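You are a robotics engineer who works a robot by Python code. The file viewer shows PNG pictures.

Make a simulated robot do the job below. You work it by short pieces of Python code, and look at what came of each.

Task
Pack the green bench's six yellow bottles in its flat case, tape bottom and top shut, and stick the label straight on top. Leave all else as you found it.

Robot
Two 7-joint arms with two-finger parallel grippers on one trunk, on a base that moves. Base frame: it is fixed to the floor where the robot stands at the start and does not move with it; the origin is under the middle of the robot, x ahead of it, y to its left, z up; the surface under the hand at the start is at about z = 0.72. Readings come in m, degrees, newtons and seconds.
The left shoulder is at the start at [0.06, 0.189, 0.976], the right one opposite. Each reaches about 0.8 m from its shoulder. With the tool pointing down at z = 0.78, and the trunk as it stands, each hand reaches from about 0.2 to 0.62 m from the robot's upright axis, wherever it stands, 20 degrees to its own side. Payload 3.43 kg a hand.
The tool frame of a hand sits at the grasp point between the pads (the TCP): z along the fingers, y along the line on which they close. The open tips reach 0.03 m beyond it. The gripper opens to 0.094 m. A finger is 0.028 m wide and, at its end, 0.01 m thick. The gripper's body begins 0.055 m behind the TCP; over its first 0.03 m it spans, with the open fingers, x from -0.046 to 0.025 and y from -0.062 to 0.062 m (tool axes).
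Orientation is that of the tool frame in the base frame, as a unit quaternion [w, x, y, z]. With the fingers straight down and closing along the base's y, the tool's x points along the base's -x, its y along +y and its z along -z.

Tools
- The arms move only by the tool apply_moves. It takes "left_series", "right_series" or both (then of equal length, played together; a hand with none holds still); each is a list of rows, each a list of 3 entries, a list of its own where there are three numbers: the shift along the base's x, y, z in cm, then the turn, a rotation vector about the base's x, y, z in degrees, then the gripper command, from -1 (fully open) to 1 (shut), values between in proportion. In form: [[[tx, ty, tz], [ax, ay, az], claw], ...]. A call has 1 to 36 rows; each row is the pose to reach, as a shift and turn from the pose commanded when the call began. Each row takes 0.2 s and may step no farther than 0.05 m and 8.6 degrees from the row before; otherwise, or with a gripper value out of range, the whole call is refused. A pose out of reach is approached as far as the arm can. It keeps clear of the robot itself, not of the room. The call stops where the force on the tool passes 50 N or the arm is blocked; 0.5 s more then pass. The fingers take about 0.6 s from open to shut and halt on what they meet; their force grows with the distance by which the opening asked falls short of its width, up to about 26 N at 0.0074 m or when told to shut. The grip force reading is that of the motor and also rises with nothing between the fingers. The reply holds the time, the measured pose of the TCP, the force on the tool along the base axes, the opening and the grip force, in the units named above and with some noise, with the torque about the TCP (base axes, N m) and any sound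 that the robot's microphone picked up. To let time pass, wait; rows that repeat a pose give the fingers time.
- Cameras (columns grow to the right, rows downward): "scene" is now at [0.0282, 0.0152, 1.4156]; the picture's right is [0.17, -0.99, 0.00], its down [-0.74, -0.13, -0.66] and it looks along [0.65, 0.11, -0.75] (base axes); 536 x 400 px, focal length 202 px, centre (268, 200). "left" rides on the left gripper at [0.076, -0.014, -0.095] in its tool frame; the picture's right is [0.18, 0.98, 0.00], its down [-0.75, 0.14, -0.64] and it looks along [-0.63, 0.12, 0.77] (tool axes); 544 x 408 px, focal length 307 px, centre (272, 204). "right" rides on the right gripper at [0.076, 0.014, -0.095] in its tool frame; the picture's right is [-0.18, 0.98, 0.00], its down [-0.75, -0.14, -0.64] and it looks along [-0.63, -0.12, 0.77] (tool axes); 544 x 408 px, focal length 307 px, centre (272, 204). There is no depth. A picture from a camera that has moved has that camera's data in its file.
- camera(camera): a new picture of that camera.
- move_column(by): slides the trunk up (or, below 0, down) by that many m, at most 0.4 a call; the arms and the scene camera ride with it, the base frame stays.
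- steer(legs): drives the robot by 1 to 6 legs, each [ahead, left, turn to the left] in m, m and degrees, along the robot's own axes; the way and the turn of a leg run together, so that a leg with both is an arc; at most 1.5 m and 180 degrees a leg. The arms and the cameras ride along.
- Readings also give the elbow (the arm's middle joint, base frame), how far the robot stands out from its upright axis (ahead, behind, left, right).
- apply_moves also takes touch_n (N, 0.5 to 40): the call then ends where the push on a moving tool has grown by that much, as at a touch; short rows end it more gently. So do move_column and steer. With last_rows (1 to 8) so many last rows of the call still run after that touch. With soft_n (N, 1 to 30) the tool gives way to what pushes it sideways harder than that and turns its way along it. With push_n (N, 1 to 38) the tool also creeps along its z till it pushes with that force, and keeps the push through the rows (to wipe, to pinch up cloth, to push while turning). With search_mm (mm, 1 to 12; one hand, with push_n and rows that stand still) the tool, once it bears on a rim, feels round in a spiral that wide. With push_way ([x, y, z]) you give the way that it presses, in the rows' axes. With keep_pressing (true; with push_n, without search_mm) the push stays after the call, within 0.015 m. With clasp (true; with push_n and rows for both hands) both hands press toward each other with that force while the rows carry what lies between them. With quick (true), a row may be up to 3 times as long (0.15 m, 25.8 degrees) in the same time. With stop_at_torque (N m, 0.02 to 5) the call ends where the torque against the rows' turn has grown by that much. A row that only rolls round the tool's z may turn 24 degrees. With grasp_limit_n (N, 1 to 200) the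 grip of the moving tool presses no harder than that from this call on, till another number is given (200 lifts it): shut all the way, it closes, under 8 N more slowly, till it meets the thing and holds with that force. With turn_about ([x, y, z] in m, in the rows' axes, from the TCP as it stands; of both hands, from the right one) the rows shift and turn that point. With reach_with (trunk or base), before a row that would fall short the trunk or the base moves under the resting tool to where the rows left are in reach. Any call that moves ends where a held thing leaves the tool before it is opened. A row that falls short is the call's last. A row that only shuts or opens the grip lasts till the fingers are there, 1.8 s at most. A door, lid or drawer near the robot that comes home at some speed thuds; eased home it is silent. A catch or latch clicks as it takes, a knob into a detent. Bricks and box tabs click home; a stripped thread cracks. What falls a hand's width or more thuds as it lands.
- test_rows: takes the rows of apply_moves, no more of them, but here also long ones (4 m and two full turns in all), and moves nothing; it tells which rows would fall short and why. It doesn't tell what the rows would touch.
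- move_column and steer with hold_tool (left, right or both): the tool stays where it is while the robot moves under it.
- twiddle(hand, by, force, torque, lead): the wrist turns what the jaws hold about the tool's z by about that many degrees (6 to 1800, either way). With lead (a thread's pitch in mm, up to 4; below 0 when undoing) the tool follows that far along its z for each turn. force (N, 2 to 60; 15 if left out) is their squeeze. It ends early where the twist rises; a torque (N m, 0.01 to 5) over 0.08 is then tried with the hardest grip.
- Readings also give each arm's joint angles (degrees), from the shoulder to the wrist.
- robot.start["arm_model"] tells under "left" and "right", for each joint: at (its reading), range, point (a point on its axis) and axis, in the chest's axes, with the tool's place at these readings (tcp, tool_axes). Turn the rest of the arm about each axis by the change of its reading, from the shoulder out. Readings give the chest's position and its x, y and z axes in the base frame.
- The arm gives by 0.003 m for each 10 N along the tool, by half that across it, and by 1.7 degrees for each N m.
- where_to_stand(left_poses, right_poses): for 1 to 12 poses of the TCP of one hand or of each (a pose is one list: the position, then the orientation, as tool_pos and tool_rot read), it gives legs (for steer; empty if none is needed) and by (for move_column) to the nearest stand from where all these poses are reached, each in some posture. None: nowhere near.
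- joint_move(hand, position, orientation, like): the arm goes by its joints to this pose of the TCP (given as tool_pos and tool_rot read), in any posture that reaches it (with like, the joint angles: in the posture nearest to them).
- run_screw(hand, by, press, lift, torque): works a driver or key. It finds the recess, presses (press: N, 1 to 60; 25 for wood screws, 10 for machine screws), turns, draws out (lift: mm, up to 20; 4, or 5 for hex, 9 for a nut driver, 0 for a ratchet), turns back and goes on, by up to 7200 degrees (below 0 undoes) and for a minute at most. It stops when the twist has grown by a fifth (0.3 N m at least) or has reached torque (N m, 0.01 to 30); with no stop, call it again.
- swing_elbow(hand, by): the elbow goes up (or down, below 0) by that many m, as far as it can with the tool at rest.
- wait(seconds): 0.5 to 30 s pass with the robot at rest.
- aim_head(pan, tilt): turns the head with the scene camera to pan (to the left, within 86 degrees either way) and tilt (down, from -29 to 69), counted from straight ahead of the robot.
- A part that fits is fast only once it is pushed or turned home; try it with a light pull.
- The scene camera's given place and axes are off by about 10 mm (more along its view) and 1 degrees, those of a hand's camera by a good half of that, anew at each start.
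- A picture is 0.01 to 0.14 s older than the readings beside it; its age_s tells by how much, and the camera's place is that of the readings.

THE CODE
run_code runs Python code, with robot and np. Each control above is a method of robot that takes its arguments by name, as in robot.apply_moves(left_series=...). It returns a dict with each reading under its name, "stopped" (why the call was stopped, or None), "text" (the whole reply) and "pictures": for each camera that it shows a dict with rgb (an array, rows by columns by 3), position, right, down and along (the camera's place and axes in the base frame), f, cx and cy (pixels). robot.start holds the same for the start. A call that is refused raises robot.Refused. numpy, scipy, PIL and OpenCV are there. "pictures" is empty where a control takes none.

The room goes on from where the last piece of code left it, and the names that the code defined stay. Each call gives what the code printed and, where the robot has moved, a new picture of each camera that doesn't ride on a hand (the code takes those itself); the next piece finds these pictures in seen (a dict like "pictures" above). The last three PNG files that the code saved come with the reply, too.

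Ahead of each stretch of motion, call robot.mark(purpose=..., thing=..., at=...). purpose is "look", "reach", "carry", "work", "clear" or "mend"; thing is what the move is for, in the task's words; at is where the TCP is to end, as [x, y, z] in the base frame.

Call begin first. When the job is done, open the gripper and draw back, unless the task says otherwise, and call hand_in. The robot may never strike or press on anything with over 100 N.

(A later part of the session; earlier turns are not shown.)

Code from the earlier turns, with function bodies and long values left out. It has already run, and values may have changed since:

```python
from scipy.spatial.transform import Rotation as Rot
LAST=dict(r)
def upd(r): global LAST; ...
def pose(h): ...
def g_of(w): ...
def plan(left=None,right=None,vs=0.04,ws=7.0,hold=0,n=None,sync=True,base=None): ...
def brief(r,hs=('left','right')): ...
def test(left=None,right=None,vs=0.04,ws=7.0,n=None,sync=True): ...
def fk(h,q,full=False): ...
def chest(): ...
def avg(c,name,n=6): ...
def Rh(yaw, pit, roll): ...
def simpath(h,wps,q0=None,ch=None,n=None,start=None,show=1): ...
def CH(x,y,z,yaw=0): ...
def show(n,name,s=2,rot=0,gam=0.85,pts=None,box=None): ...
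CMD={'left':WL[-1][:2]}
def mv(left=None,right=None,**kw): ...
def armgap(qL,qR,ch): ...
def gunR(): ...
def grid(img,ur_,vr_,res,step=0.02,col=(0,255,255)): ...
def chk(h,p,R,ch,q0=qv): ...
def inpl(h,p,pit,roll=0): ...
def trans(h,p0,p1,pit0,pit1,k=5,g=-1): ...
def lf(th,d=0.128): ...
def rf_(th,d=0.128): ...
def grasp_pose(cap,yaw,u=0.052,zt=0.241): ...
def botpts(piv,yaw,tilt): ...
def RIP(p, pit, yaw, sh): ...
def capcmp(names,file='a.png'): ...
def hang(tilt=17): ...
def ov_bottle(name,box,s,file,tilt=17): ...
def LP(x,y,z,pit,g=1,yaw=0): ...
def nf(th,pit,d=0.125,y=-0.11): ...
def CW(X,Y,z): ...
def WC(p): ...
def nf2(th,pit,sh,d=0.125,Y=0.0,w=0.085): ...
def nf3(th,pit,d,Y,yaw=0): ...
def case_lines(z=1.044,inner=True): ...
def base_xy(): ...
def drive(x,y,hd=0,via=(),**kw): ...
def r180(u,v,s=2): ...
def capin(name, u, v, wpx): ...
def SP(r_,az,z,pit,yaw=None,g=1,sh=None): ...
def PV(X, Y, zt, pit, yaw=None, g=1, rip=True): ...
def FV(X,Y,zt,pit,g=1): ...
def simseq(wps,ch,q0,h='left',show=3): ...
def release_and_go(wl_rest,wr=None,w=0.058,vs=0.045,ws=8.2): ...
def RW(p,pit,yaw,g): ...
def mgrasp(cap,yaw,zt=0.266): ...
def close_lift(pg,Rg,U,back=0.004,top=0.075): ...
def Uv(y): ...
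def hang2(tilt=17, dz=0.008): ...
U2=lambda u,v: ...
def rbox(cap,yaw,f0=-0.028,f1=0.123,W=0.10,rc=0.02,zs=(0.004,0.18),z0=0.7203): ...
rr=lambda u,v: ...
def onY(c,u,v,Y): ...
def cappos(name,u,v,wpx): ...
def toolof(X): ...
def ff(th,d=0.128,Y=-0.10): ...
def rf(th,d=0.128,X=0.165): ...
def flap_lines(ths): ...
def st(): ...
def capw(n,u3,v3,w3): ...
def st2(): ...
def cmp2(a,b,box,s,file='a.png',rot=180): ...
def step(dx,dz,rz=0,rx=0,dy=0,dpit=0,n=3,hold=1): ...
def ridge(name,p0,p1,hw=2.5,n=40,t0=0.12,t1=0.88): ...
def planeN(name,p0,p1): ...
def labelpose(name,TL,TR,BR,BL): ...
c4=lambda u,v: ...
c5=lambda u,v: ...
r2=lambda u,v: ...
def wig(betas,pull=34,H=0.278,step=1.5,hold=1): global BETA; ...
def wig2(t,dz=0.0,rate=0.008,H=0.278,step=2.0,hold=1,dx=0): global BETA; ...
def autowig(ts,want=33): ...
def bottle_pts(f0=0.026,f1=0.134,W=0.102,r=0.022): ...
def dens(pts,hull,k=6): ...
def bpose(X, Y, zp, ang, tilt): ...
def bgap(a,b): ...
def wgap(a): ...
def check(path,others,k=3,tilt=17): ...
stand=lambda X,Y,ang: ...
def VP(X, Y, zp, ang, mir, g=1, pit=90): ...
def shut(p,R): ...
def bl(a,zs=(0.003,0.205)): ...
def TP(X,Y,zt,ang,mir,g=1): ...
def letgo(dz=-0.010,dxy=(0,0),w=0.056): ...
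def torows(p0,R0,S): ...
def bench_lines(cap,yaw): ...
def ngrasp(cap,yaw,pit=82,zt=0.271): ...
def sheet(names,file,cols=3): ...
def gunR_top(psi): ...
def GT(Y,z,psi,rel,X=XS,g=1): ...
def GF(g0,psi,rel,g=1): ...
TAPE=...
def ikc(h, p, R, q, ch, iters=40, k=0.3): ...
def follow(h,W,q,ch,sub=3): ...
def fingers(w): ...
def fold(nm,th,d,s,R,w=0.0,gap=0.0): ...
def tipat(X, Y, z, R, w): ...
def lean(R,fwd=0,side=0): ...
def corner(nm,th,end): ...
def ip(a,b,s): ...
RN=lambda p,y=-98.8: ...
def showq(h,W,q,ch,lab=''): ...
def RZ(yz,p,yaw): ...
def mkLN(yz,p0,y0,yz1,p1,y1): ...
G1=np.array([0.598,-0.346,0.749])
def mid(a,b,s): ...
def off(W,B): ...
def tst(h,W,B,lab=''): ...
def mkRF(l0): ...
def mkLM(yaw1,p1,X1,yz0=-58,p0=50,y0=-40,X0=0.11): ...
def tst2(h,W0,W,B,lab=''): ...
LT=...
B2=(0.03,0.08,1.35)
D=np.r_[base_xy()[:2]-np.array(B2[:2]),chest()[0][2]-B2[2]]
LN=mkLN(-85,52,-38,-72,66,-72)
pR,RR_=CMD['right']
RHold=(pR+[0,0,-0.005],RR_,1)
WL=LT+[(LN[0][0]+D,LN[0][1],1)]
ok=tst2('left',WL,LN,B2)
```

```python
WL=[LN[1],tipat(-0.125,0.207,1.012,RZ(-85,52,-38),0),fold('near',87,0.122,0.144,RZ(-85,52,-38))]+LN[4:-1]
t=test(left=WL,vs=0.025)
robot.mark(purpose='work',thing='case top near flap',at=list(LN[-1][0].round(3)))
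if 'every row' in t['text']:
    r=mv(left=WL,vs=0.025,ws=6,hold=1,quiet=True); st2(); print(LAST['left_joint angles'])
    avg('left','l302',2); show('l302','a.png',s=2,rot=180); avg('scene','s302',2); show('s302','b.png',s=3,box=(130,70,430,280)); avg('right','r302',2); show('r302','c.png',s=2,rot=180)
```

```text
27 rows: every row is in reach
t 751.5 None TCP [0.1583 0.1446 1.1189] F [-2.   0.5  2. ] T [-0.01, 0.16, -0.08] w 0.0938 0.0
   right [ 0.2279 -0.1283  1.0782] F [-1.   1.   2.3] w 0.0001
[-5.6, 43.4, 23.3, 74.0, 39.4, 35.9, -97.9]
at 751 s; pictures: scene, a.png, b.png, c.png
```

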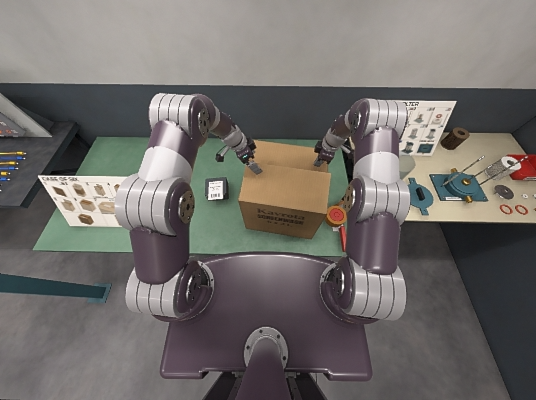

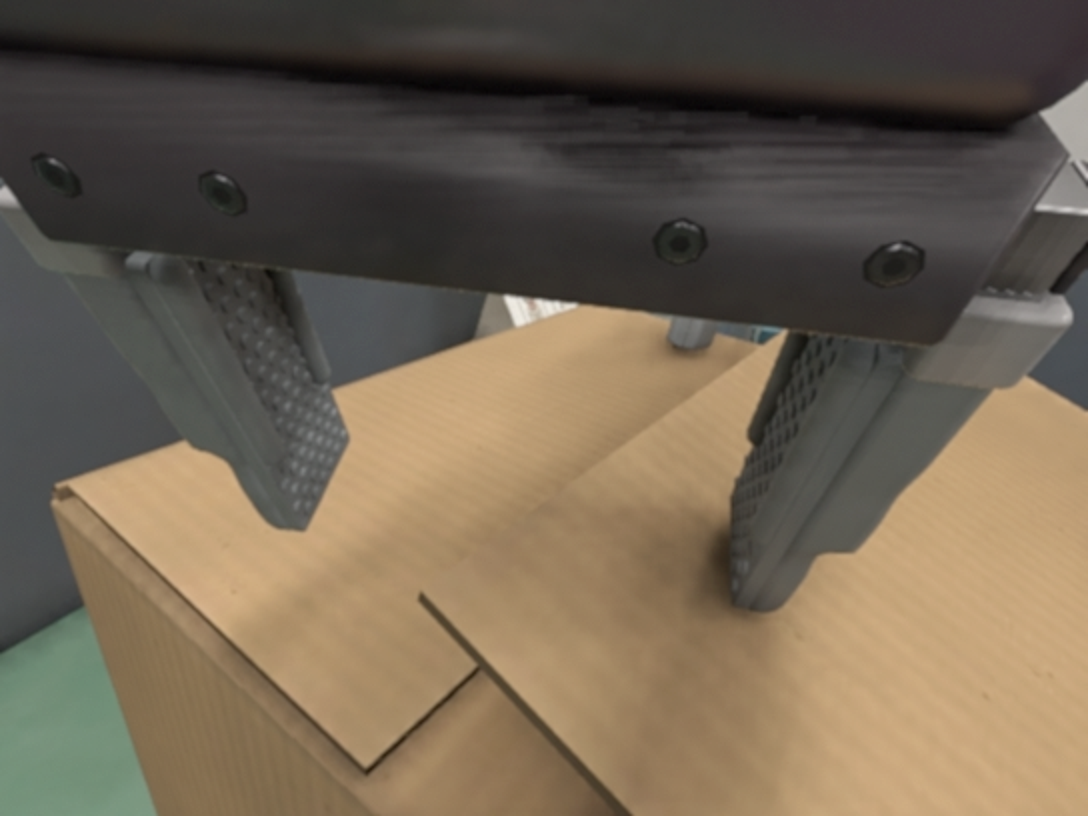

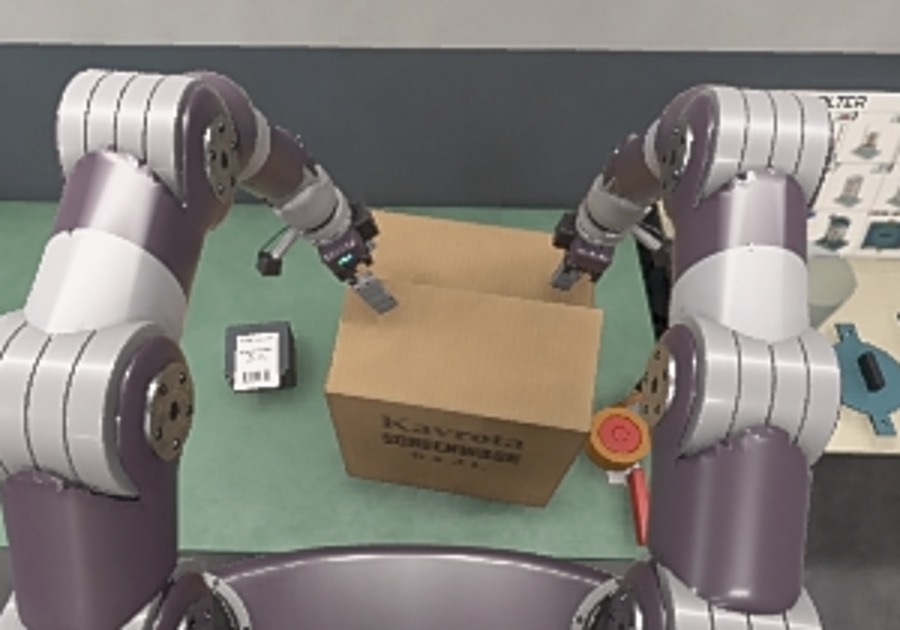

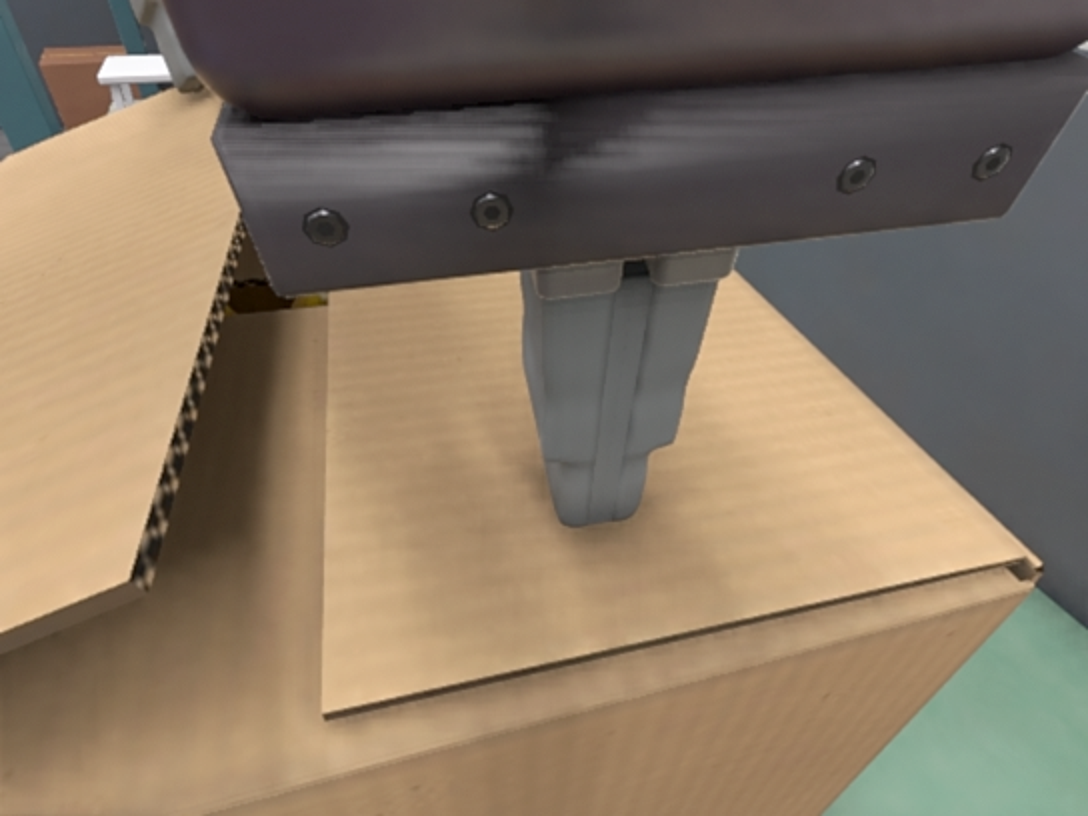

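```python
LH=tipat(0.165,0.122,1.047,RZ(-75,66,-75),0.094)
r=mv(left=[LH],vs=0.014,quiet=True); st2()
r=upd(robot.apply_moves(left_series=[[[0,0,0],[0,0,0],-1]]*3,push_n=14,push_way=[0,0,-1],keep_pressing=True)); CMD.pop('left',None); st2(); print([l for l in r['text'].split('\n') if not l.startswith(('left_','right_'))])
avg('left','l303',3); show('l303','a.png',s=2,rot=180,pts=[[CW(0.166,y,1.047),CW(0.166,y+0.05,1.047)] for y in np.arange(-0.175,0.16,0.05)]); avg('scene','s303',3); show('s303','b.png',s=3,box=(130,70,430,280)); avg('right','r303',3); show('r303','c.png',s=2,rot=180,pts=[[CW(0.166,y,1.047),CW(0.166,y+0.05,1.047)] for y in np.arange(-0.175,0.16,0.05)])
```

```text
t 752.6 None TCP [0.1614 0.1344 1.0787] F [0.3 1.7 2.8] T [0.06, 0.08, -0.05] w 0.0939 0.0
   right [ 0.228  -0.1283  1.0778] F [-1.   0.4  3.3] w 0.0001
t 753.4 None TCP [0.1608 0.1325 1.0796] F [-0.4  2.4 12.3] T [0.06, 0.21, -0.05] w 0.0939 0.0
   right [ 0.229  -0.1285  1.0784] F [-0.1  1.7  1.2] w 0.0001
['t: 753.4', "left joints allow a turn about the tool's z of: [70.0, -280.0]", 'trunk travel left (down, up): [-0.922, 0.068]', 'robot x, y, heading: [0.0301, 0.0798, 0.1]', 'stands out: [0.625, 0.252, 0.262, 0.332]', 'chest position: [0.0324, 0.078, 1.3489]', 'chest axes: [[1.0, -0.0015, -0.0013], [0.0015, 1.0, 0.0], [0.0013, 0.0, 1.0]]', 'head pan, tilt: [0.1, 62.1]', 'stops so far: 1, the hardest at 66 N']
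at 753 s; pictures: scene, a.png, b.png, c.png
```

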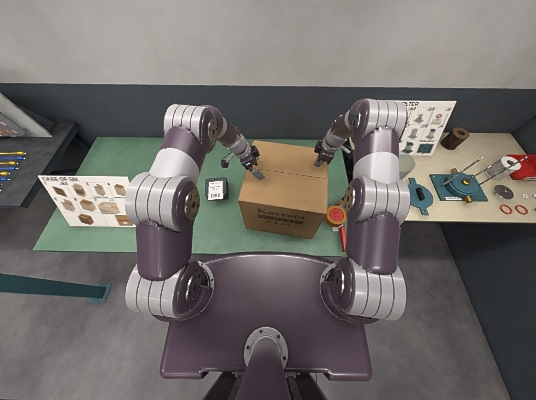

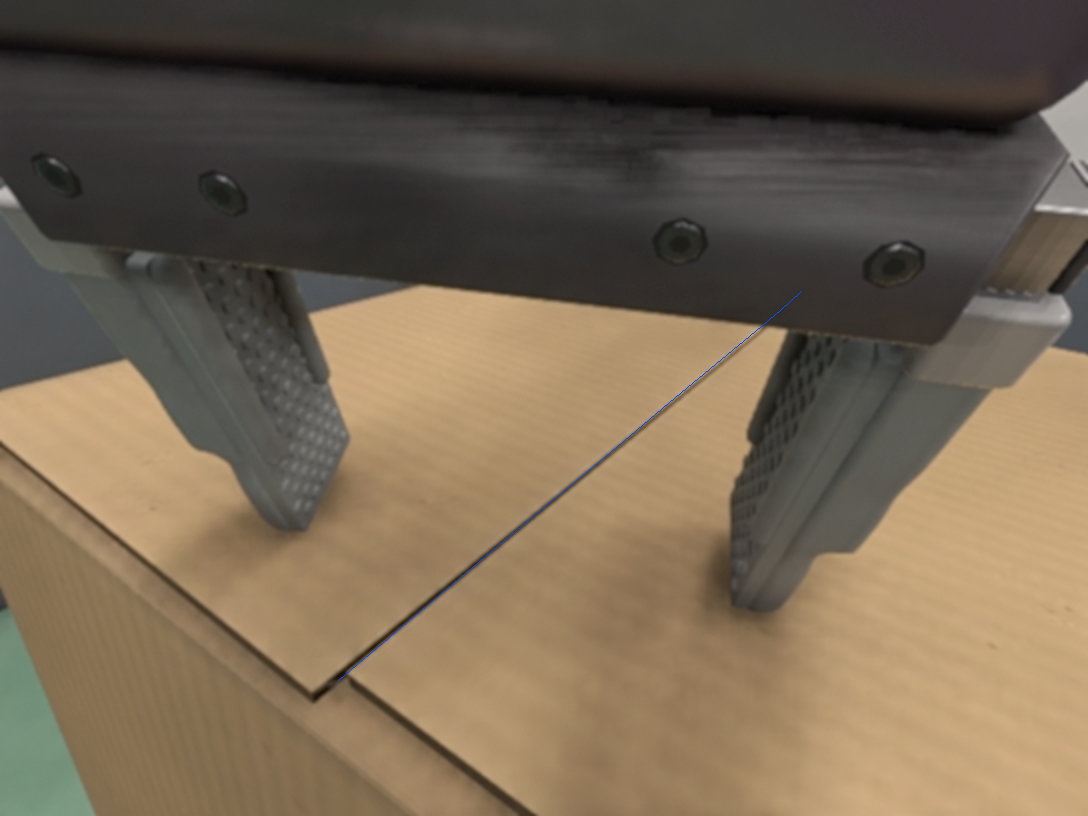

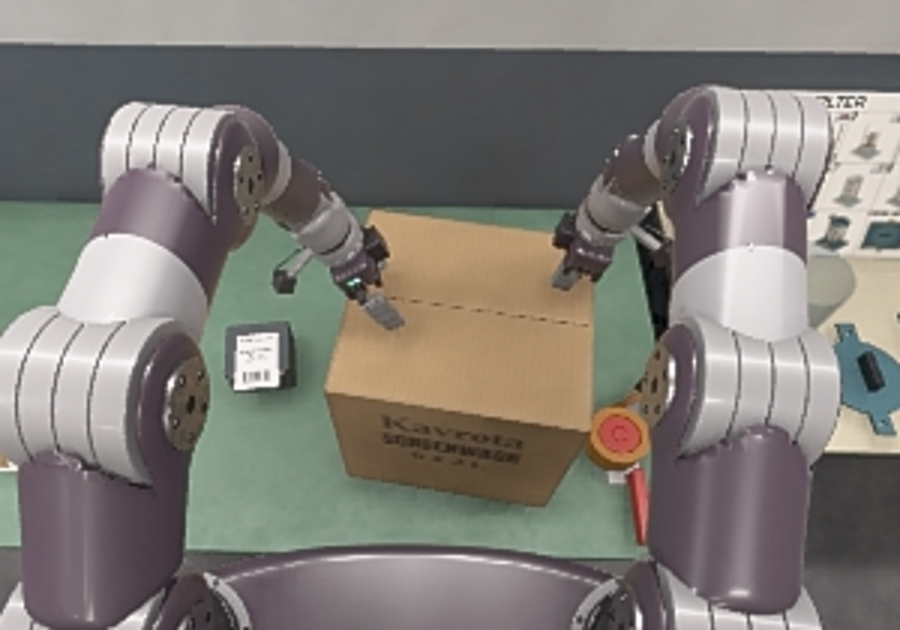

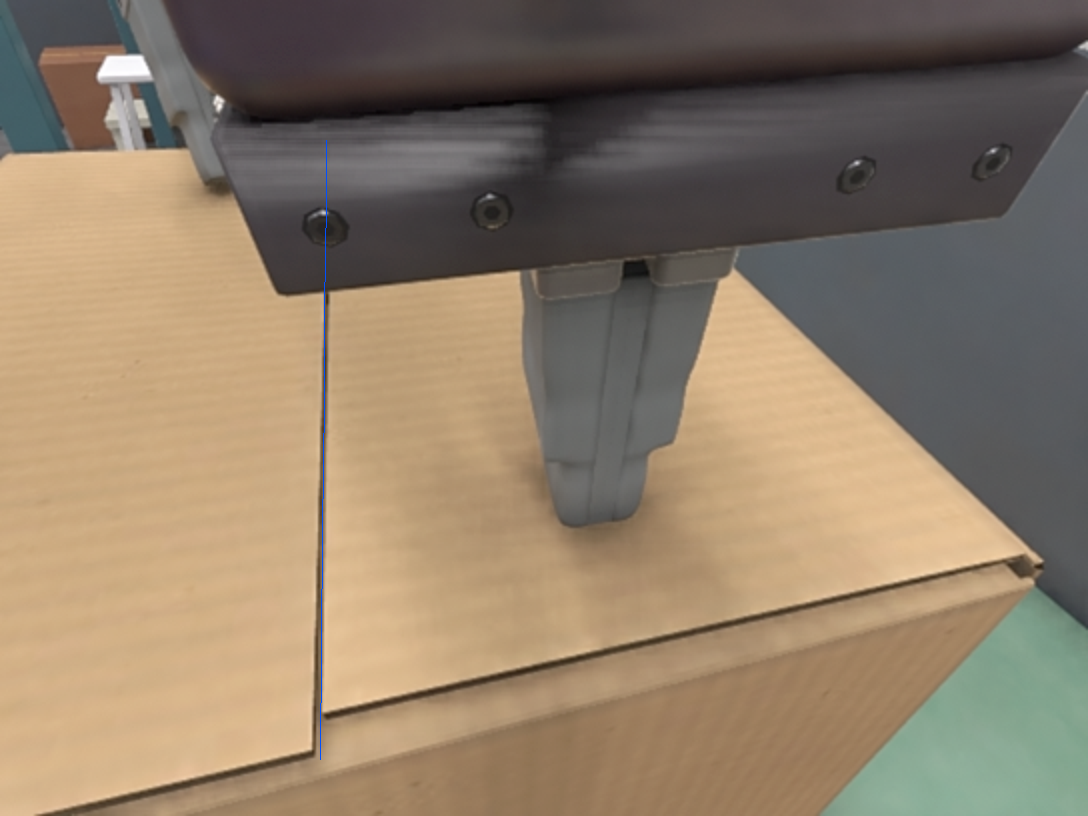

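```python
def gun_pts(g,Rg):
    L=[]
    for zz in (-0.024,0.024):
        Q=[g+Rg.apply([-0.106+0.054*np.cos(a),0.06+0.054*np.sin(a),zz]) for a in np.radians(np.arange(0,361,15))]; L+=[[Q[i],Q[i+1]] for i in range(len(Q)-1)]
        Q=[g+Rg.apply([0.012*np.cos(a),0.012*np.sin(a),zz]) for a in np.radians(np.arange(0,361,30))]; L+=[[Q[i],Q[i+1]] for i in range(len(Q)-1)]
    L.append([g+Rg.apply([-0.166,0.0335,0]),g+Rg.apply([-0.292,0.0335,0])]); return L
I0=Rot.identity()
show('s303','a.png',s=10,box=(315,185,365,260),pts=gun_pts(G1,I0))
show('s300','b.png',s=12,box=(315,210,365,265),pts=gun_pts(G1,I0))
sheet(['r_a','r_b','r_c','l_g1','l_g2','l_g3','l38','l41','l43'],'c.png')
```

```text
at 753 s; pictures: a.png, b.png, c.png
```

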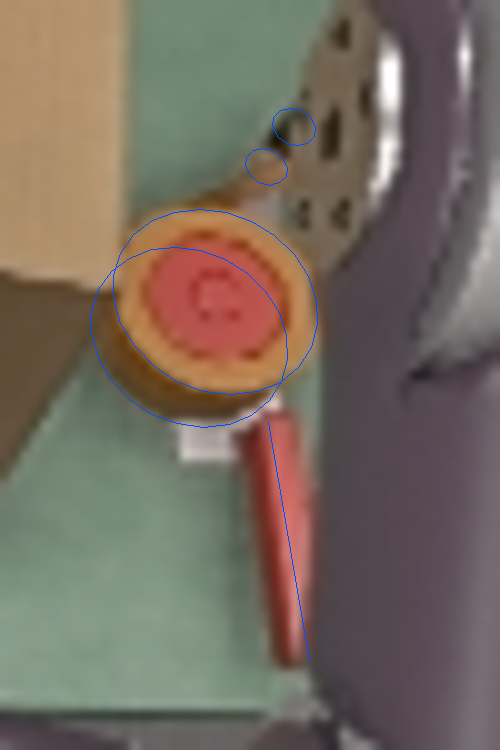

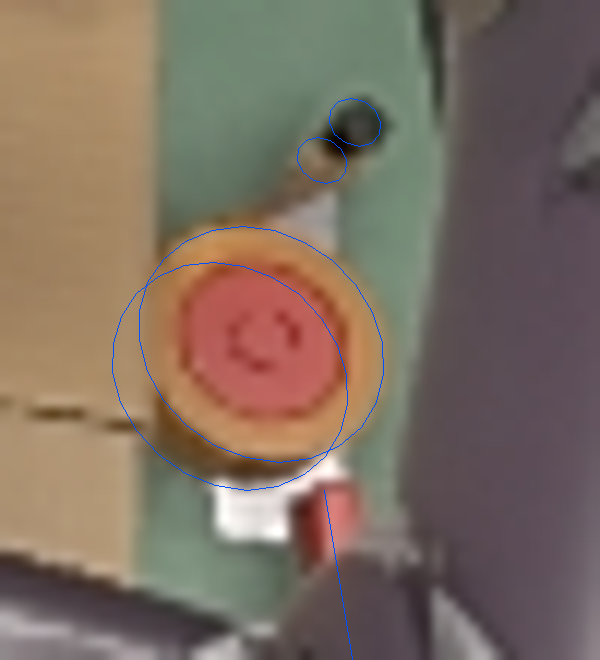

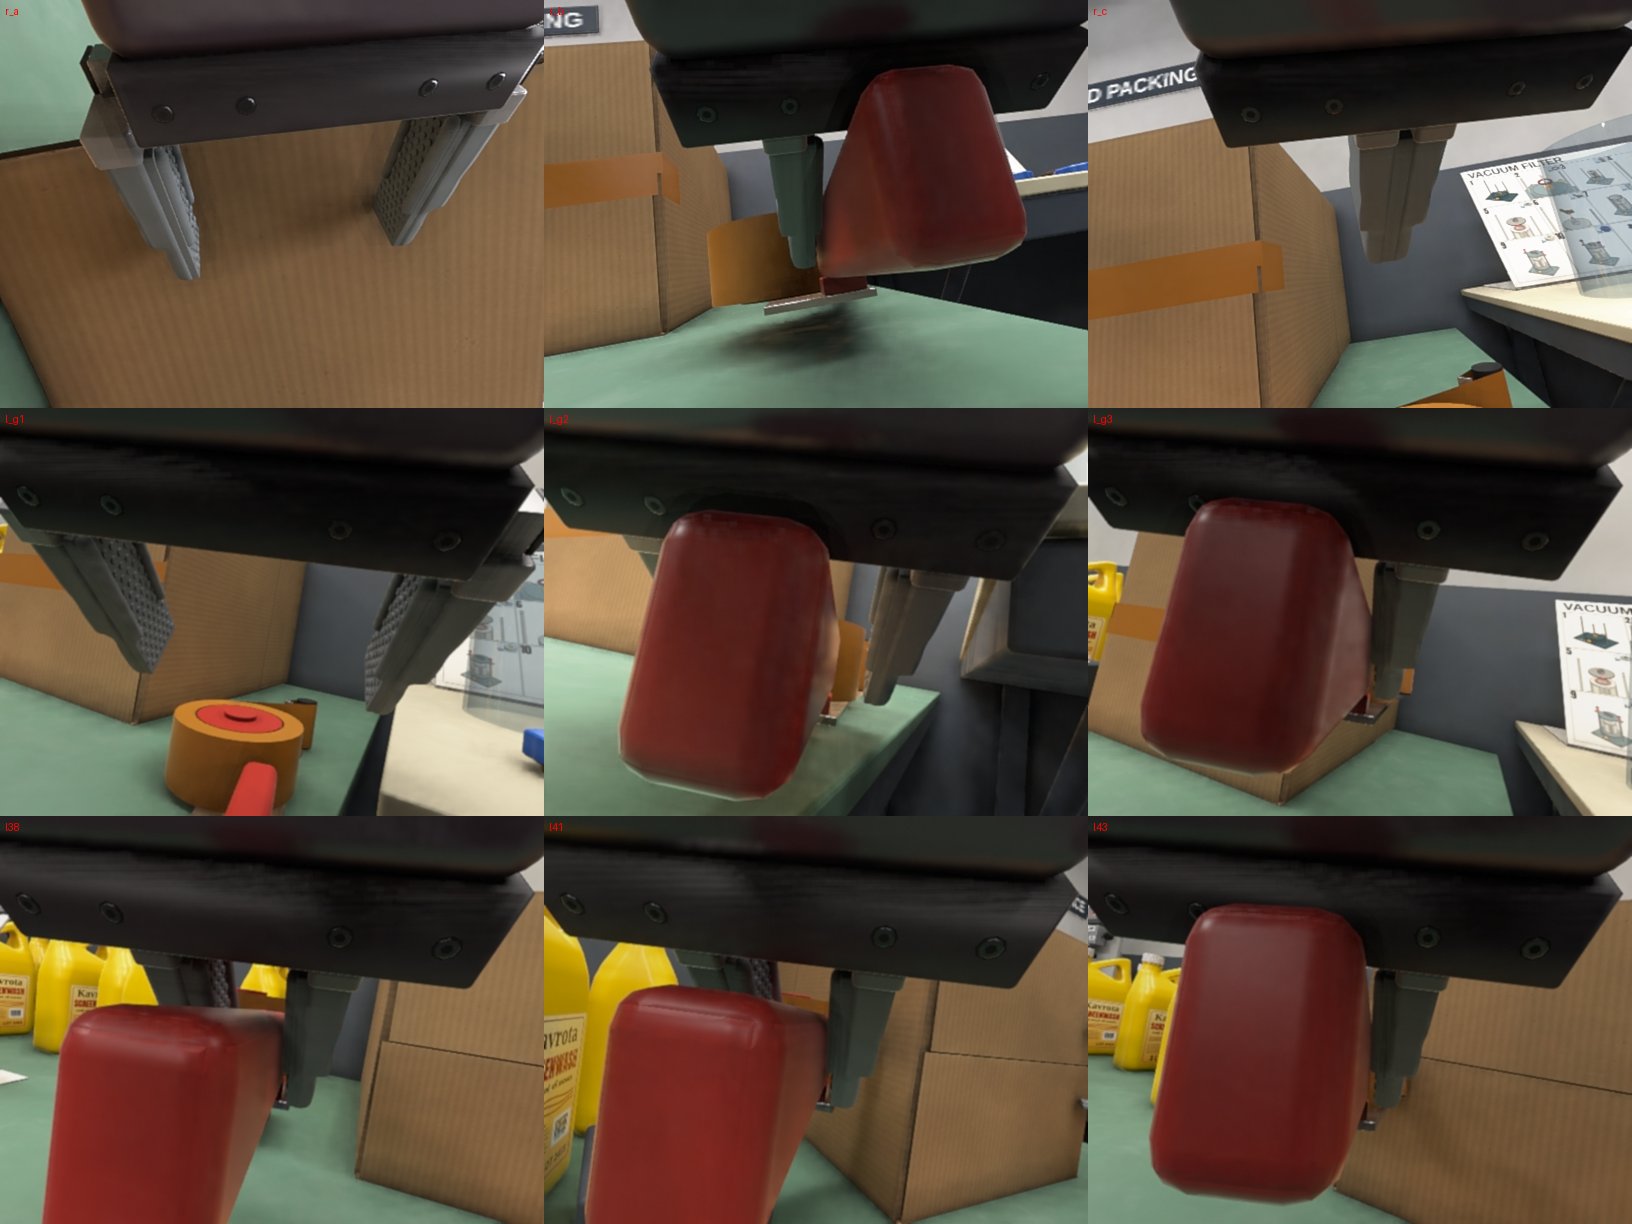

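```python
relB=(np.array([-0.203,0.0335,0.010]),Rh(0,46,180))
G1=np.array([0.598,-0.350,0.749]); PS=-2.5
go_=g_of(0.062)
def pick_path(v):
    return [(CW(0.215,-0.17,1.11),RZ(50,82,55),0.6),(np.array([0.50,-0.28,1.10]),RZ(v[0],v[1],-10),0),(np.array([0.43,-0.315,1.04]),RZ(v[2],v[3],-70),go_),(np.array([0.385,-0.315,0.96]),RZ(v[4],48,-135),go_),GF(G1+[-0.02,0,0.10],PS,relB,go_)]
a=GT(-0.25,1.0,-55,relB); b=GF(G1+[0,0,0.12],PS,relB)
rest=[GF(G1,PS,relB),b,mid(a,b,0.66),mid(a,b,0.33),a]+[GT(*w,relB) for w in TAPE[:5]]
for v in [(-25,80,-30,60,-15),(0,80,-10,60,-5),(-45,80,-45,62,-25),(-25,65,-25,50,-10),(20,75,10,55,0)]:
    rows=plan(right=pick_path(v)+rest,n=36); r=robot.test_rows(**rows); print(v,r['text'][:170])
```

```text
(-25, 80, -30, 60, -15) right hand would fall short: row 25, 26, 27, 28, 29, 30, 31, 35, 36 (row 25: joint 3, 6 at its end (1 is at the shoulder); short by 0.03 m and 18.0 degrees; another postu
(0, 80, -10, 60, -5) right hand would fall short: row 24, 25, 26, 27, 28, 29, 30, 31, 35, 36 (row 24: joint 3, 6 at its end (1 is at the shoulder); short by 0.005 m and 3.0 degrees; another p
(-45, 80, -45, 62, -25) right hand would fall short: row 12, 13, 14, 15, 16, 17 (row 12: joint 3, 7 at its end (1 is at the shoulder); short by 0.019 m and 15.0 degrees; another posture of the a
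(-25, 65, -25, 50, -10) right hand would fall short: row 25, 26, 27, 28, 29, 30, 31, 35, 36 (row 25: joint 3, 6 at its end (1 is at the shoulder); short by 0.031 m and 18.0 degrees; another post
(20, 75, 10, 55, 0) right hand would fall short: row 24, 25, 26, 27, 28, 29, 30, 31, 34, 35, 36 (row 24: joint 3, 6 at its end (1 is at the shoulder); short by 0.009 m and 5.0 degrees; anoth
at 753 s; pictures: scene
```

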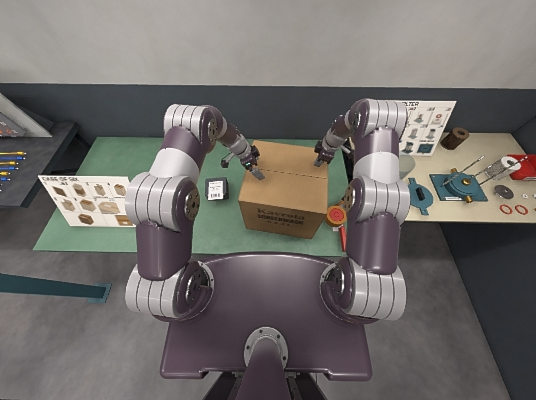

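```python
def ikfix(h,p,R,q,ch,j3):
    c,A=ch; pt=A.T@(np.array(p)-c); Rt=A.T@R.as_matrix(); q=np.array(q,float); q[2]=j3
    for it in range(80):
        t,Rc,pts,axs=fk(h,q,True); e=np.r_[pt-t,0.25*Rot.from_matrix(Rt@Rc.T).as_rotvec()]
        if np.linalg.norm(e)<2e-4: break
        J=np.vstack([np.cross(axs,t-pts).T,0.25*axs.T]); J[:,2]=0
        dq=np.degrees(J.T@np.linalg.solve(J@J.T+1e-4*np.eye(6),e)); q+=dq*min(1,10/max(abs(dq).max(),1e-9))
    return q,np.linalg.norm(e)
w=GF(G1,PS,relB)
for B in [(0.032,0.078,1.349),(0.032,0.078,1.28),(0.10,0.078,1.349),(0.10,0.12,1.33)]:
    print(B)
    for j3 in (-20,0,20,40,60):
        q,e=ikfix('right',w[0],w[1],[47,104,22,70,-39,-58,166],CH(*B),j3); print('   ',q.round(),round(e,4))
```

```text
(0.032, 0.078, 1.349)
    [ 50. 126. -20.  85. -40. -52. 169.] 0.0
    [ 50. 116.   0.  75. -40. -52. 169.] 0.0
    [ 50. 107.  20.  62. -41. -50. 172.] 0.0
    [ 50. 100.  40.  44. -45. -46. 177.] 0.0
    [ 50.  97.  60.  18. -52. -40. 186.] 0.0001
(0.032, 0.078, 1.28)
    [ 49. 113. -20. 105. -37. -58. 164.] 0.0
    [ 49. 103.   0.  95. -37. -57. 164.] 0.0
    [ 49.  93.  20.  82. -38. -56. 166.] 0.0
    [ 49.  84.  40.  67. -40. -52. 170.] 0.0
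    [ 49.  76.  60.  48. -44. -47. 175.] 0.0
(0.1, 0.078, 1.349)
    [ 64. 127. -20.  92. -48. -55. 160.] 0.0
    [ 64. 117.   0.  82. -48. -55. 160.] 0.0
    [ 64. 108.  20.  68. -49. -53. 162.] 0.0
    [ 64. 100.  40.  51. -52. -50. 167.] 0.0
    [ 64.  95.  60.  29. -58. -46. 176.] 0.0
(0.1, 0.12, 1.33)
    [ 68. 122. -20.  91. -54. -51. 164.] 0.0001
    [ 68. 112.   0.  81. -54. -51. 164.] 0.0
    [ 68. 103.  20.  68. -56. -49. 167.] 0.0
    [ 68.  95.  40.  51. -60. -47. 172.] 0.0
    [ 68.  90.  60.  28. -67. -43. 182.] 0.0
at 753 s; pictures: none, as the robot has not moved
```

```python
def pick_path(v,D):
    pg=GF(G1+[-0.02,0,0.11],PS,relB,go_)
    return [(CW(0.215,-0.17,1.11),RZ(50,82,55),0.6),(np.array([0.49,-0.28,1.10]),RZ(v[0],v[1],-10),0),(np.array([0.41,-0.30,1.04]),RZ(v[2],v[3],-70),go_),(np.array([0.35,-0.295,0.96]),RZ(v[4],48,-130),go_),(pg[0]+D,RZ(PS,46,-172),go_)]
for B in [(0.10,0.05,1.349),(0.12,0.03,1.349)]:
  D=np.r_[base_xy()[:2]-np.array(B[:2]),0]
  for v in [(-45,80,-45,62,-25),(-55,80,-55,62,-30),(-40,80,-50,65,-35),(-35,80,-40,62,-25)]:
    rows=plan(right=pick_path(v,D)+off(rest,B),n=36); r=robot.test_rows(**rows); print(B,v,r['text'][:150])
```

```text
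(0.1, 0.05, 1.349) (-45, 80, -45, 62, -25) right hand would fall short: row 12, 13, 14, 15, 16, 17, 18, 19, 20, 21, 22 (row 12: joint 3, 7 at its end (1 is at the shoulder); short by 0.025 m an
(0.1, 0.05, 1.349) (-55, 80, -55, 62, -30) right hand would fall short: row 12, 13, 14, 15, 16, 17, 18, 19, 20 (row 12: joint 3, 7 at its end (1 is at the shoulder); short by 0.017 m and 11.0 d
(0.1, 0.05, 1.349) (-40, 80, -50, 65, -35) right hand would fall short: row 12, 13, 14, 15, 16, 17, 18, 19, 20 (row 12: joint 3, 7 at its end (1 is at the shoulder); short by 0.019 m and 12.0 d
(0.1, 0.05, 1.349) (-35, 80, -40, 62, -25) right hand would fall short: row 11, 12, 13, 14, 15, 16, 17, 18, 19, 20, 21 (row 11: joint 3, 7 at its end (1 is at the shoulder); short by 0.006 m an
(0.12, 0.03, 1.349) (-45, 80, -45, 62, -25) right hand would fall short: row 12, 13, 14, 15, 16, 17, 18, 19, 20, 21, 22 (row 12: joint 3, 7 at its end (1 is at the shoulder); short by 0.025 m an
(0.12, 0.03, 1.349) (-55, 80, -55, 62, -30) right hand would fall short: row 12, 13, 14, 15, 16, 17, 18, 19, 20, 21, 22 (row 12: joint 3, 7 at its end (1 is at the shoulder); short by 0.017 m an
(0.12, 0.03, 1.349) (-40, 80, -50, 65, -35) right hand would fall short: row 12, 13, 14, 15, 16, 17, 18, 19, 20, 21, 22 (row 12: joint 3, 7 at its end (1 is at the shoulder); short by 0.019 m an
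(0.12, 0.03, 1.349) (-35, 80, -40, 62, -25) right hand would fall short: row 11, 12, 13, 14, 15, 16, 17, 18, 19, 20, 21, 22 (row 11: joint 3, 7 at its end (1 is at the shoulder); short by 0.006
at 753 s; pictures: scene
```

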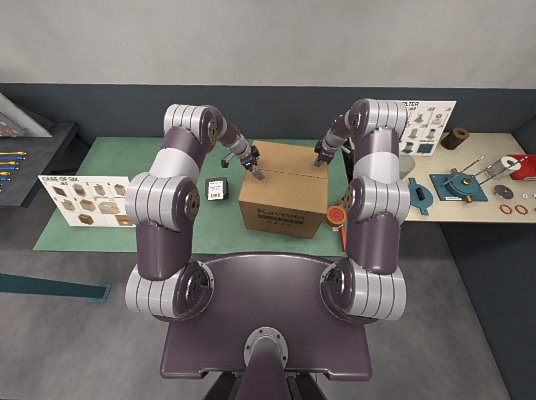

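```python
B=(0.10,0.05,1.349); D=np.r_[base_xy()[:2]-np.array(B[:2]),0]
q,w_=simpath('right',pick_path((-45,80,-45,62,-25),D)+off(rest[:3],B),show=3)
print(LAST['right_joint angles'])
pg=off([GF(G1,PS,relB)],B)[0]
print(robot.where_to_stand(right_poses=[list(pg[0])+list(np.roll(pg[1].as_quat(),1))])['text'])
```

```text
0 [ 0.603 -0.152  1.089] [  8.  62.  -4.  82.  15.  36. -90.] err 0.000 0.0 dq 7
3 [ 0.581 -0.188  1.109] [ 11.  57.  -3.  88.  11.  34. -69.] err 0.000 0.0 dq 6
6 [ 0.549 -0.22   1.106] [ 15.  52.  -1.  97.   7.  25. -50.] err 0.000 0.0 dq 7
9 [ 0.517 -0.252  1.103] [ 18.  49.   1. 103.  -2.  19. -24.] err 0.000 0.0 dq 9
12 [ 0.487 -0.281  1.097] [ 21.  46.   4. 107. -17.  13.   7.] err 0.000 0.0 dq 11
15 [ 0.46  -0.288  1.077] [ 24.  24.  45.  91. -48.   5.  56.] err 0.000 0.0 dq 21
18 [ 0.433 -0.294  1.057] [ 25.  -0.  90.  63. -54.   7.  79.] err 0.000 0.0 dq 13
21 [ 0.408 -0.3    1.037] [  26.   -0.   94.   66. -126.   11.  171.] err 0.002 1.0 dq 16
22 [ 0.401 -0.299  1.028] [  27.    1.   94.   65. -120.    9.  171.] err 0.008 3.8 dq 6
23 [ 0.395 -0.299  1.02 ] [  28.    2.   94.   63. -115.    7.  171.] err 0.014 6.5 dq 5
24 [ 0.389 -0.298  1.012] [  29.    4.   94.   62. -110.    4.  171.] err 0.020 9.1 dq 5
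25 [ 0.382 -0.298  1.003] [  31.    5.   94.   60. -105.    2.  171.] err 0.026 11.5 dq 5
27 [ 0.37  -0.297  0.986] [ 37.  14.  94.  72. -11. -35.  83.] err 0.000 0.0 dq 7
30 [ 0.351 -0.295  0.961] [ 43.  25.  94.  69. -16. -50. 101.] err 0.000 0.0 dq 6
33 [ 0.333 -0.288  0.924] [ 51.  37.  91.  64. -30. -50. 122.] err 0.000 0.0 dq 7
36 [ 0.315 -0.281  0.886] [ 61.  52.  84.  58. -45. -52. 143.] err 0.000 0.0 dq 7
39 [ 0.318 -0.278  0.806] [ 62.  79.  71.  43. -50. -51. 162.] err 0.000 0.0 dq 12
42 [ 0.327 -0.278  0.83 ] [ 60.  72.  74.  47. -48. -52. 166.] err 0.000 0.0 dq 12
45 [ 0.335 -0.289  0.898] [ 62.  53.  82.  57. -51. -55. 156.] err 0.000 0.0 dq 5
48 [ 0.349 -0.308  0.929] [ 65.  49.  83.  55. -60. -58. 142.] err 0.000 0.0 dq 4
50 [ 0.359 -0.32   0.95 ] [ 66.  47.  83.  54. -66. -59. 134.] err 0.000 0.0 dq 4
[6.8, 64.3, -3.8, 79.6, 16.4, 35.7, -96.5]
legs: []
by: -0.1
at 753 s; pictures: scene
```

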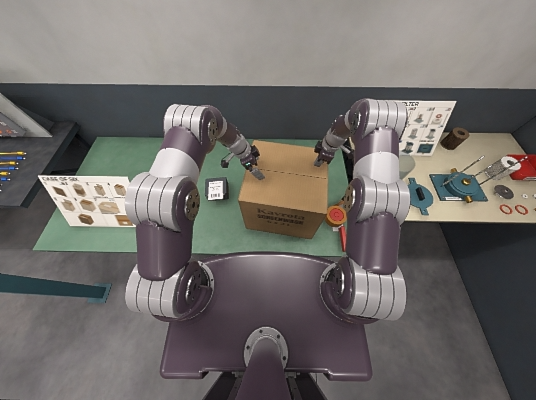

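```python
def hand_cloud(h,w=0.062):
    sgn=-1 if h=='left' else 1
    Q=[[x,y,z] for x in (-0.046,0.025) for y in (-0.062,0.062) for z in (-0.055,-0.085)]+[[x,y,0.03] for x in (-0.014,0.014) for y in (-w/2-0.01,w/2+0.01)]
    Q+=[[0.076+a,0.014*sgn+b,-0.095+c_] for a in (-0.02,0.03) for b in (-0.02,0.02) for c_ in (-0.03,0.01)]+[[0.05*np.cos(t),0.05*np.sin(t),z] for t in np.arange(0,6.28,0.785) for z in (-0.12,-0.2)]
    return np.array(Q)
def case_gap(Pw):
    Q=np.array([WC(p) for p in Pw]); d=np.maximum(np.maximum([0,-0.177,0.72]-Q,Q-[0.332,0.181,1.048]),0); return np.linalg.norm(d,axis=1).min()
def table_gap(Pw):
    d=np.maximum(np.maximum([0.458,-2,0]-Pw,Pw-[2,-0.436,0.797]),0); return np.linalg.norm(d,axis=1).min()
B3=(0.10,0.05,1.30); ch=CH(*B3)
w0=(np.array([0.50,-0.29,1.13]),Rh(-10,88,0),go_)
q0,e=ikfix('right',w0[0],w0[1],[20,40,5,105,0,25,-10],ch,5); print(q0.round(),e)
pg=GF(G1+[-0.02,0,0.11],PS,relB,go_)
q1,e=ikfix('right',pg[0],pg[1],[62,100,15,72,-48,-55,160],ch,15); print(q1.round(),e)
for s in np.linspace(0,1,9):
    t,R=fk('right',q0*(1-s)+q1*s); p=ch[1]@t+ch[0]; Pw=p+hand_cloud('right')@R.T
    print(p.round(3),'case %.3f table %.3f zmin %.3f'%(case_gap(Pw),table_gap(Pw),Pw[:,2].min()))
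W=[GT(*w,relB) for w in TAPE[:5]]
oR=showq('right',[pg,GF(G1,PS,relB),b,mid(a,b,0.66),mid(a,b,0.33),a]+W,q1,ch)
pL,RL=pose('left'); qL,e=ikc('left',pL,RL,LAST['left_joint angles'],ch); print(qL.round(),e,[round(armgap(qL,q,ch)[0],3) for q,e in oR])
```

```text
[ 24.  30.   5. 115.   1.  29. -15.] 0.00010059329569401442
[ 65.  84.  15. 116. -42. -67. 145.] 2.1633621903287193e-06
[ 0.5  -0.29  1.13] case 0.092 table 0.321 zmin 1.100
[ 0.491 -0.33   1.081] case 0.117 table 0.263 zmin 1.049
[ 0.476 -0.36   1.033] case 0.103 table 0.211 zmin 1.000
[ 0.458 -0.377  0.989] case 0.095 table 0.164 zmin 0.952
[ 0.438 -0.382  0.949] case 0.102 table 0.130 zmin 0.908
[ 0.419 -0.375  0.915] case 0.106 table 0.109 zmin 0.871
[ 0.402 -0.358  0.889] case 0.110 table 0.090 zmin 0.844
[ 0.387 -0.334  0.874] case 0.116 table 0.095 zmin 0.832
[ 0.377 -0.308  0.869] case 0.094 table 0.117 zmin 0.838
 right 11 / 11
   [ 0.024 -0.33   0.869] [ 65.  84.  15. 116. -42. -67. 145.] 
   [ 0.044 -0.327  0.759] [ 60. 105.  10.  93. -41. -62. 154.] 
   [ 0.044 -0.327  0.879] [ 60.  82.  14. 118. -39. -67. 149.] 
   [ 0.082 -0.364  0.95 ] [ 66.  74.  13. 117. -57. -69. 114.] 
   [ 0.119 -0.4    1.02 ] [ 68.  67.   7. 111. -81. -67.  95.] 
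   [ 0.156 -0.436  1.089] [  66.   64.   -2.   99. -104.  -70.   84.] 
   [ 0.156 -0.374  1.074] [ 61.  61.   3. 108. -95. -67.  72.] 
   [ 0.156 -0.362  1.155] [ 59.  44.   1. 120. -94. -62.  74.] 
   [ 0.156 -0.286  1.233] [ 42.  12.   8. 134. -79. -41.  66.] 
   [ 0.156 -0.148  1.257] [  3. -12.  28. 129. -12. -12.  24.] 
   [0.156 0.004 1.268] [-35.  14.   1. 126.  96. -33. -67.] 
[  -4.   29.   33.   87.   48.   31. -112.] 2.3164317815706265e-05 [np.float64(0.237), np.float64(0.237), np.float64(0.237), np.float64(0.237), np.float64(0.237), np.float64(0.237), np.float64(0.237), np.float64(0.237), np.float64(0.237), np.float64(0.232), np.float64(0.07)]
at 753 s; pictures: none, as the robot has not moved
```

```python
TAPE1=[(-0.1885,0.985,-55),(-0.1885,1.044,-48),(-0.175,1.06,-28),(-0.12,1.06,-22),(-0.06,1.06,-16),(0.0,1.06,-10)]
TAPE2=[(0.0,1.06,-10),(0.05,1.06,5),(0.1,1.06,20),(0.14,1.06,33),(0.18,1.06,48),(0.1925,1.04,70),(0.1925,0.985,70)]
for B in [(0.11,0.05,1.42),(0.14,0.05,1.42)]:
    ch=CH(*B); oR=showq('right',[GT(*w,relB) for w in TAPE1],[61,70,10,90,-95,-67,72],ch,str(B))
    qL,e=ikc('left',pL,RL,LAST['left_joint angles'],ch); print(qL.round(),[round(float(armgap(qL,q,ch)[0]),3) for q,e in oR])
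q=oR[-1][0]; w=GT(*TAPE1[-1],relB)
for by in (0.1,0.15,0.2,0.25,0.3,0.35,0.4,0.45):
    q,e=ikc('right',w[0],w[1],q,CH(0.14,by,1.42)); print(by,q.round(),round(e,4))
    if by in (0.3,0.4,0.45): o=follow('right',[GT(*w_,relB) for w_ in TAPE2],q,CH(0.14,by,1.42)); print('      ->',len(o),o[-1][0].round(),round(o[-1][1],4))
```

```text
(0.11, 0.05, 1.42) right 6 / 6
   [ 0.156 -0.374  1.074] [ 63.  77.  12.  87. -94. -67.  67.] 
   [ 0.156 -0.362  1.155] [ 61.  58.  15. 104. -89. -62.  61.] 
   [ 0.156 -0.3    1.224] [ 47.  33.  21. 125. -64. -52.  38.] 
   [ 0.156 -0.227  1.236] [ 30.  21.  31. 130. -41. -51.  28.] 
   [ 0.156 -0.148  1.246] [  7.  11.  39. 129. -13. -47.  22.] 
   [ 0.156 -0.068  1.254] [-17.  10.  37. 125.  18. -40.  11.] 
[  -4.   43.   44.   73.   65.   25. -132.] [0.237, 0.237, 0.237, 0.237, 0.227, 0.157]
(0.14, 0.05, 1.42) right 6 / 6
   [ 0.156 -0.374  1.074] [ 67.  76.  13.  90. -97. -67.  64.] 
   [ 0.156 -0.362  1.155] [ 65.  57.  16. 106. -92. -62.  58.] 
   [ 0.156 -0.3    1.224] [ 52.  31.  23. 128. -66. -53.  34.] 
   [ 0.156 -0.227  1.236] [ 35.  16.  37. 131. -43. -53.  25.] 
   [ 0.156 -0.148  1.246] [  8.   3.  48. 130. -14. -48.  22.] 
   [ 0.156 -0.068  1.254] [-19.   3.  45. 127.  20. -41.  11.] 
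[  -5.   37.   52.   75.   73.   24. -140.] [0.237, 0.237, 0.237, 0.237, 0.227, 0.157]
0.1 [ -5.   1.  46. 128.   5. -42.  13.] 0.0
0.15 [  9.   1.  46. 128. -11. -42.  15.] 0.0
0.2 [ 22.   4.  44. 126. -26. -41.  17.] 0.0
0.25 [ 34.   8.  41. 123. -40. -40.  21.] 0.0003
0.3 [ 43.  13.  37. 119. -53. -39.  27.] 0.0001
      -> 7 [ -55.  102.    0.   39.  111.  -89. -113.] 0.0001
0.35 [ 49.  19.  31. 114. -65. -38.  34.] 0.0001
0.4 [ 55.  26.  25. 108. -77. -38.  42.] 0.0001
      -> 7 [-47.  81.  20.  60. 102. -79. -94.] 0.0
0.45 [ 59.  33.  19. 101. -88. -39.  51.] 0.0001
      -> 7 [-42.  74.  29.  64.  96. -77. -88.] 0.0
at 753 s; pictures: none, as the robot has not moved
```

```python
B3=(0.11,0.05); D=np.r_[base_xy()[:2]-np.array(B3),0]
pg=GF(G1+[-0.02,0,0.11],PS,relB,go_)
robot.mark(purpose='reach',thing='tape gun',at=list(GF(G1,PS,relB)[0].round(3)))
CMD.pop('right',None); pR,RR_=pose('right')
WR=[(pR+[-0.01,-0.015,0.035],RZ(60,82,62),0.8),(np.array([0.50,-0.29,1.12])+D,Rh(-10,90,0),go_)]
t=test(right=WR)
if 'every row' in t['text']:
    r=mv(right=WR,quiet=True); st2()
    r=drive(B3[0],B3[1],hold_tool='left'); st2()
    avg('scene','s304',2); show('s304','a.png',s=3,box=(130,90,430,300))
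    ch=chest(); q1,e=ikfix('right',pg[0],pg[1],[62,100,15,72,-48,-55,160],ch,15); q0=np.array(LAST['right_joint angles']); print(q0,q1.round(),e)
    for s in np.linspace(0,1,7):
        t_,R=fk('right',q0*(1-s)+q1*s); p=ch[1]@t_+ch[0]; Pw=p+hand_cloud('right')@(ch[1]@R).T
        print(p.round(3),'case %.3f table %.3f zmin %.3f'%(case_gap(Pw),table_gap(Pw),Pw[:,2].min()))
```

```text
13 rows: every row is in reach
t 757.1 None TCP [0.1608 0.1325 1.0795] F [-1.9  2.  15.2] T [0.04, 0.18, -0.04] w 0.0939 0.0
   right [ 0.0612 -0.2775  1.1223] F [-0.2  1.5  0.1] w 0.0622
t 759.5 stopped: None
left pos [0.5824 0.1288 1.0795] z [ 0.107 -0.389 -0.915] y [0.965 0.264 0.   ] F [-1.7, 4.2, 15.7] T [0.14, 0.2, 0.02] w 0.0939 gf 0.1 q [-3.8, 32.3, 39.9, 83.2, 55.6, 27.5, -121.6]
right pos [ 0.4988 -0.2925  1.1235] z [ 0.  0. -1.] y [0.169 0.986 0.   ] F [0.5, 0.3, 0.5] T [-0.02, 0.02, 0.0] w 0.0622 gf 0.1 q [24.4, 37.4, 5.8, 115.3, 0.1, 21.5, -14.9]
  | robot x, y, heading: [0.1102, 0.0475, -0.3]
  | chest position: [0.1106, 0.0471, 1.3489]
  | stops so far: 1, the hardest at 66 N
t 759.5 None TCP [0.1608 0.1324 1.0795] F [-2.3  3.9 15.7] T [0.14, 0.2, 0.02] w 0.0939 0.1
   right [ 0.1427 -0.2967  1.1235] F [0.4 0.4 0.5] w 0.0622
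[ 24.4  37.4   5.8 115.3   0.1  21.5 -14.9] [ 68.  93.  15. 107. -44. -65. 145.] 9.100361288515172e-06
[ 0.499 -0.292  1.124] case 0.091 table 0.313 zmin 1.094
[ 0.485 -0.341  1.062] case 0.121 table 0.243 zmin 1.031
[ 0.463 -0.371  1.004] case 0.097 table 0.179 zmin 0.968
[ 0.437 -0.38   0.951] case 0.103 table 0.133 zmin 0.911
[ 0.412 -0.369  0.909] case 0.108 table 0.103 zmin 0.864
[ 0.391 -0.343  0.88 ] case 0.120 table 0.092 zmin 0.837
[ 0.377 -0.308  0.869] case 0.094 table 0.117 zmin 0.838
at 760 s; pictures: scene, a.png
```

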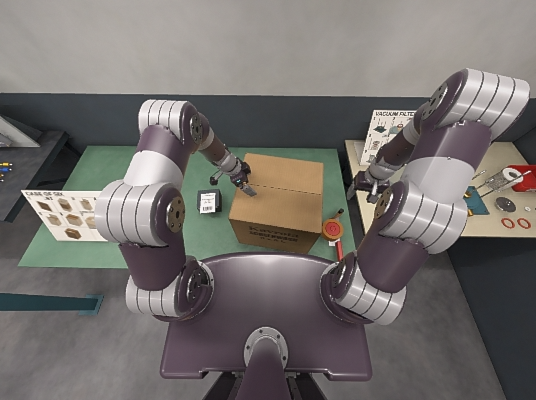

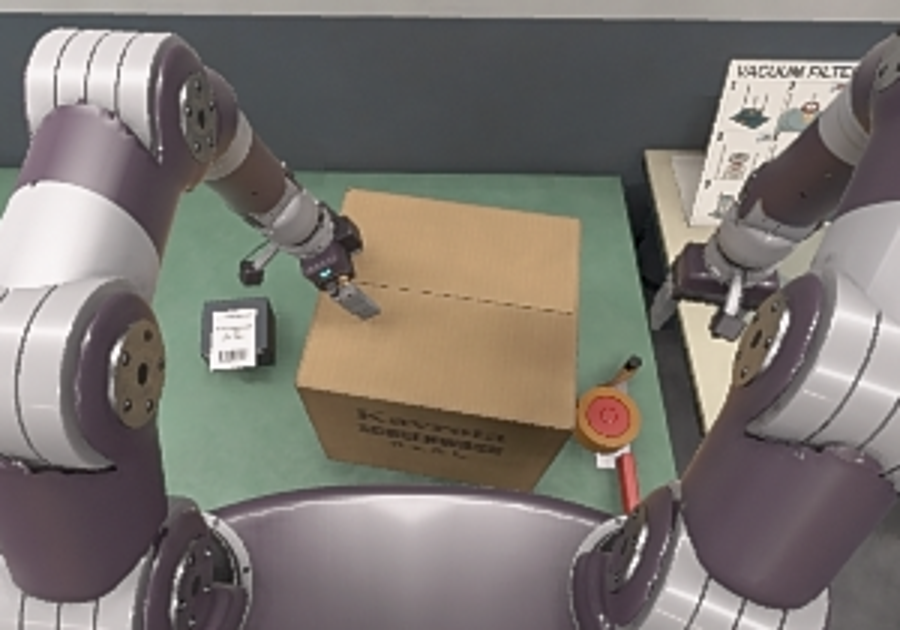

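```python
qt=lambda R: [float(v) for v in np.roll(R.as_quat(),1)]
r=upd(robot.joint_move(hand='right',position=[float(v) for v in pg[0]],orientation=qt(pg[1]),like=[float(v) for v in q1])); CMD.clear(); brief(r)
avg('right','r305',3); show('r305','a.png',s=2,pts=gun_pts(G1,Rot.from_euler('z',PS,degrees=True)))
avg('scene','s305',2); show('s305','b.png',s=2)
```

```text
t 762.8 stopped: None
left pos [0.5824 0.1286 1.0795] z [ 0.105 -0.391 -0.915] y [ 0.965  0.261 -0.001] F [-0.3, 6.5, 14.1] T [0.19, 0.26, -0.07] w 0.0939 gf 0.0 q [-3.8, 32.4, 39.9, 83.0, 55.4, 27.5, -121.5]
right pos [ 0.376  -0.3083  0.8699] z [ 0.693 -0.028 -0.72 ] y [-0.042 -0.999 -0.002] F [0.0, -1.3, -0.3] T [0.02, -0.01, 0.02] w 0.0622 gf 0.0 q [67.9, 90.5, 19.8, 104.0, -44.7, -64.2, 145.5]
  | robot x, y, heading: [0.1101, 0.0475, -0.3]
  | chest position: [0.1102, 0.0467, 1.349]
  | stops so far: 1, the hardest at 66 N
at 763 s; pictures: scene, a.png, b.png
```

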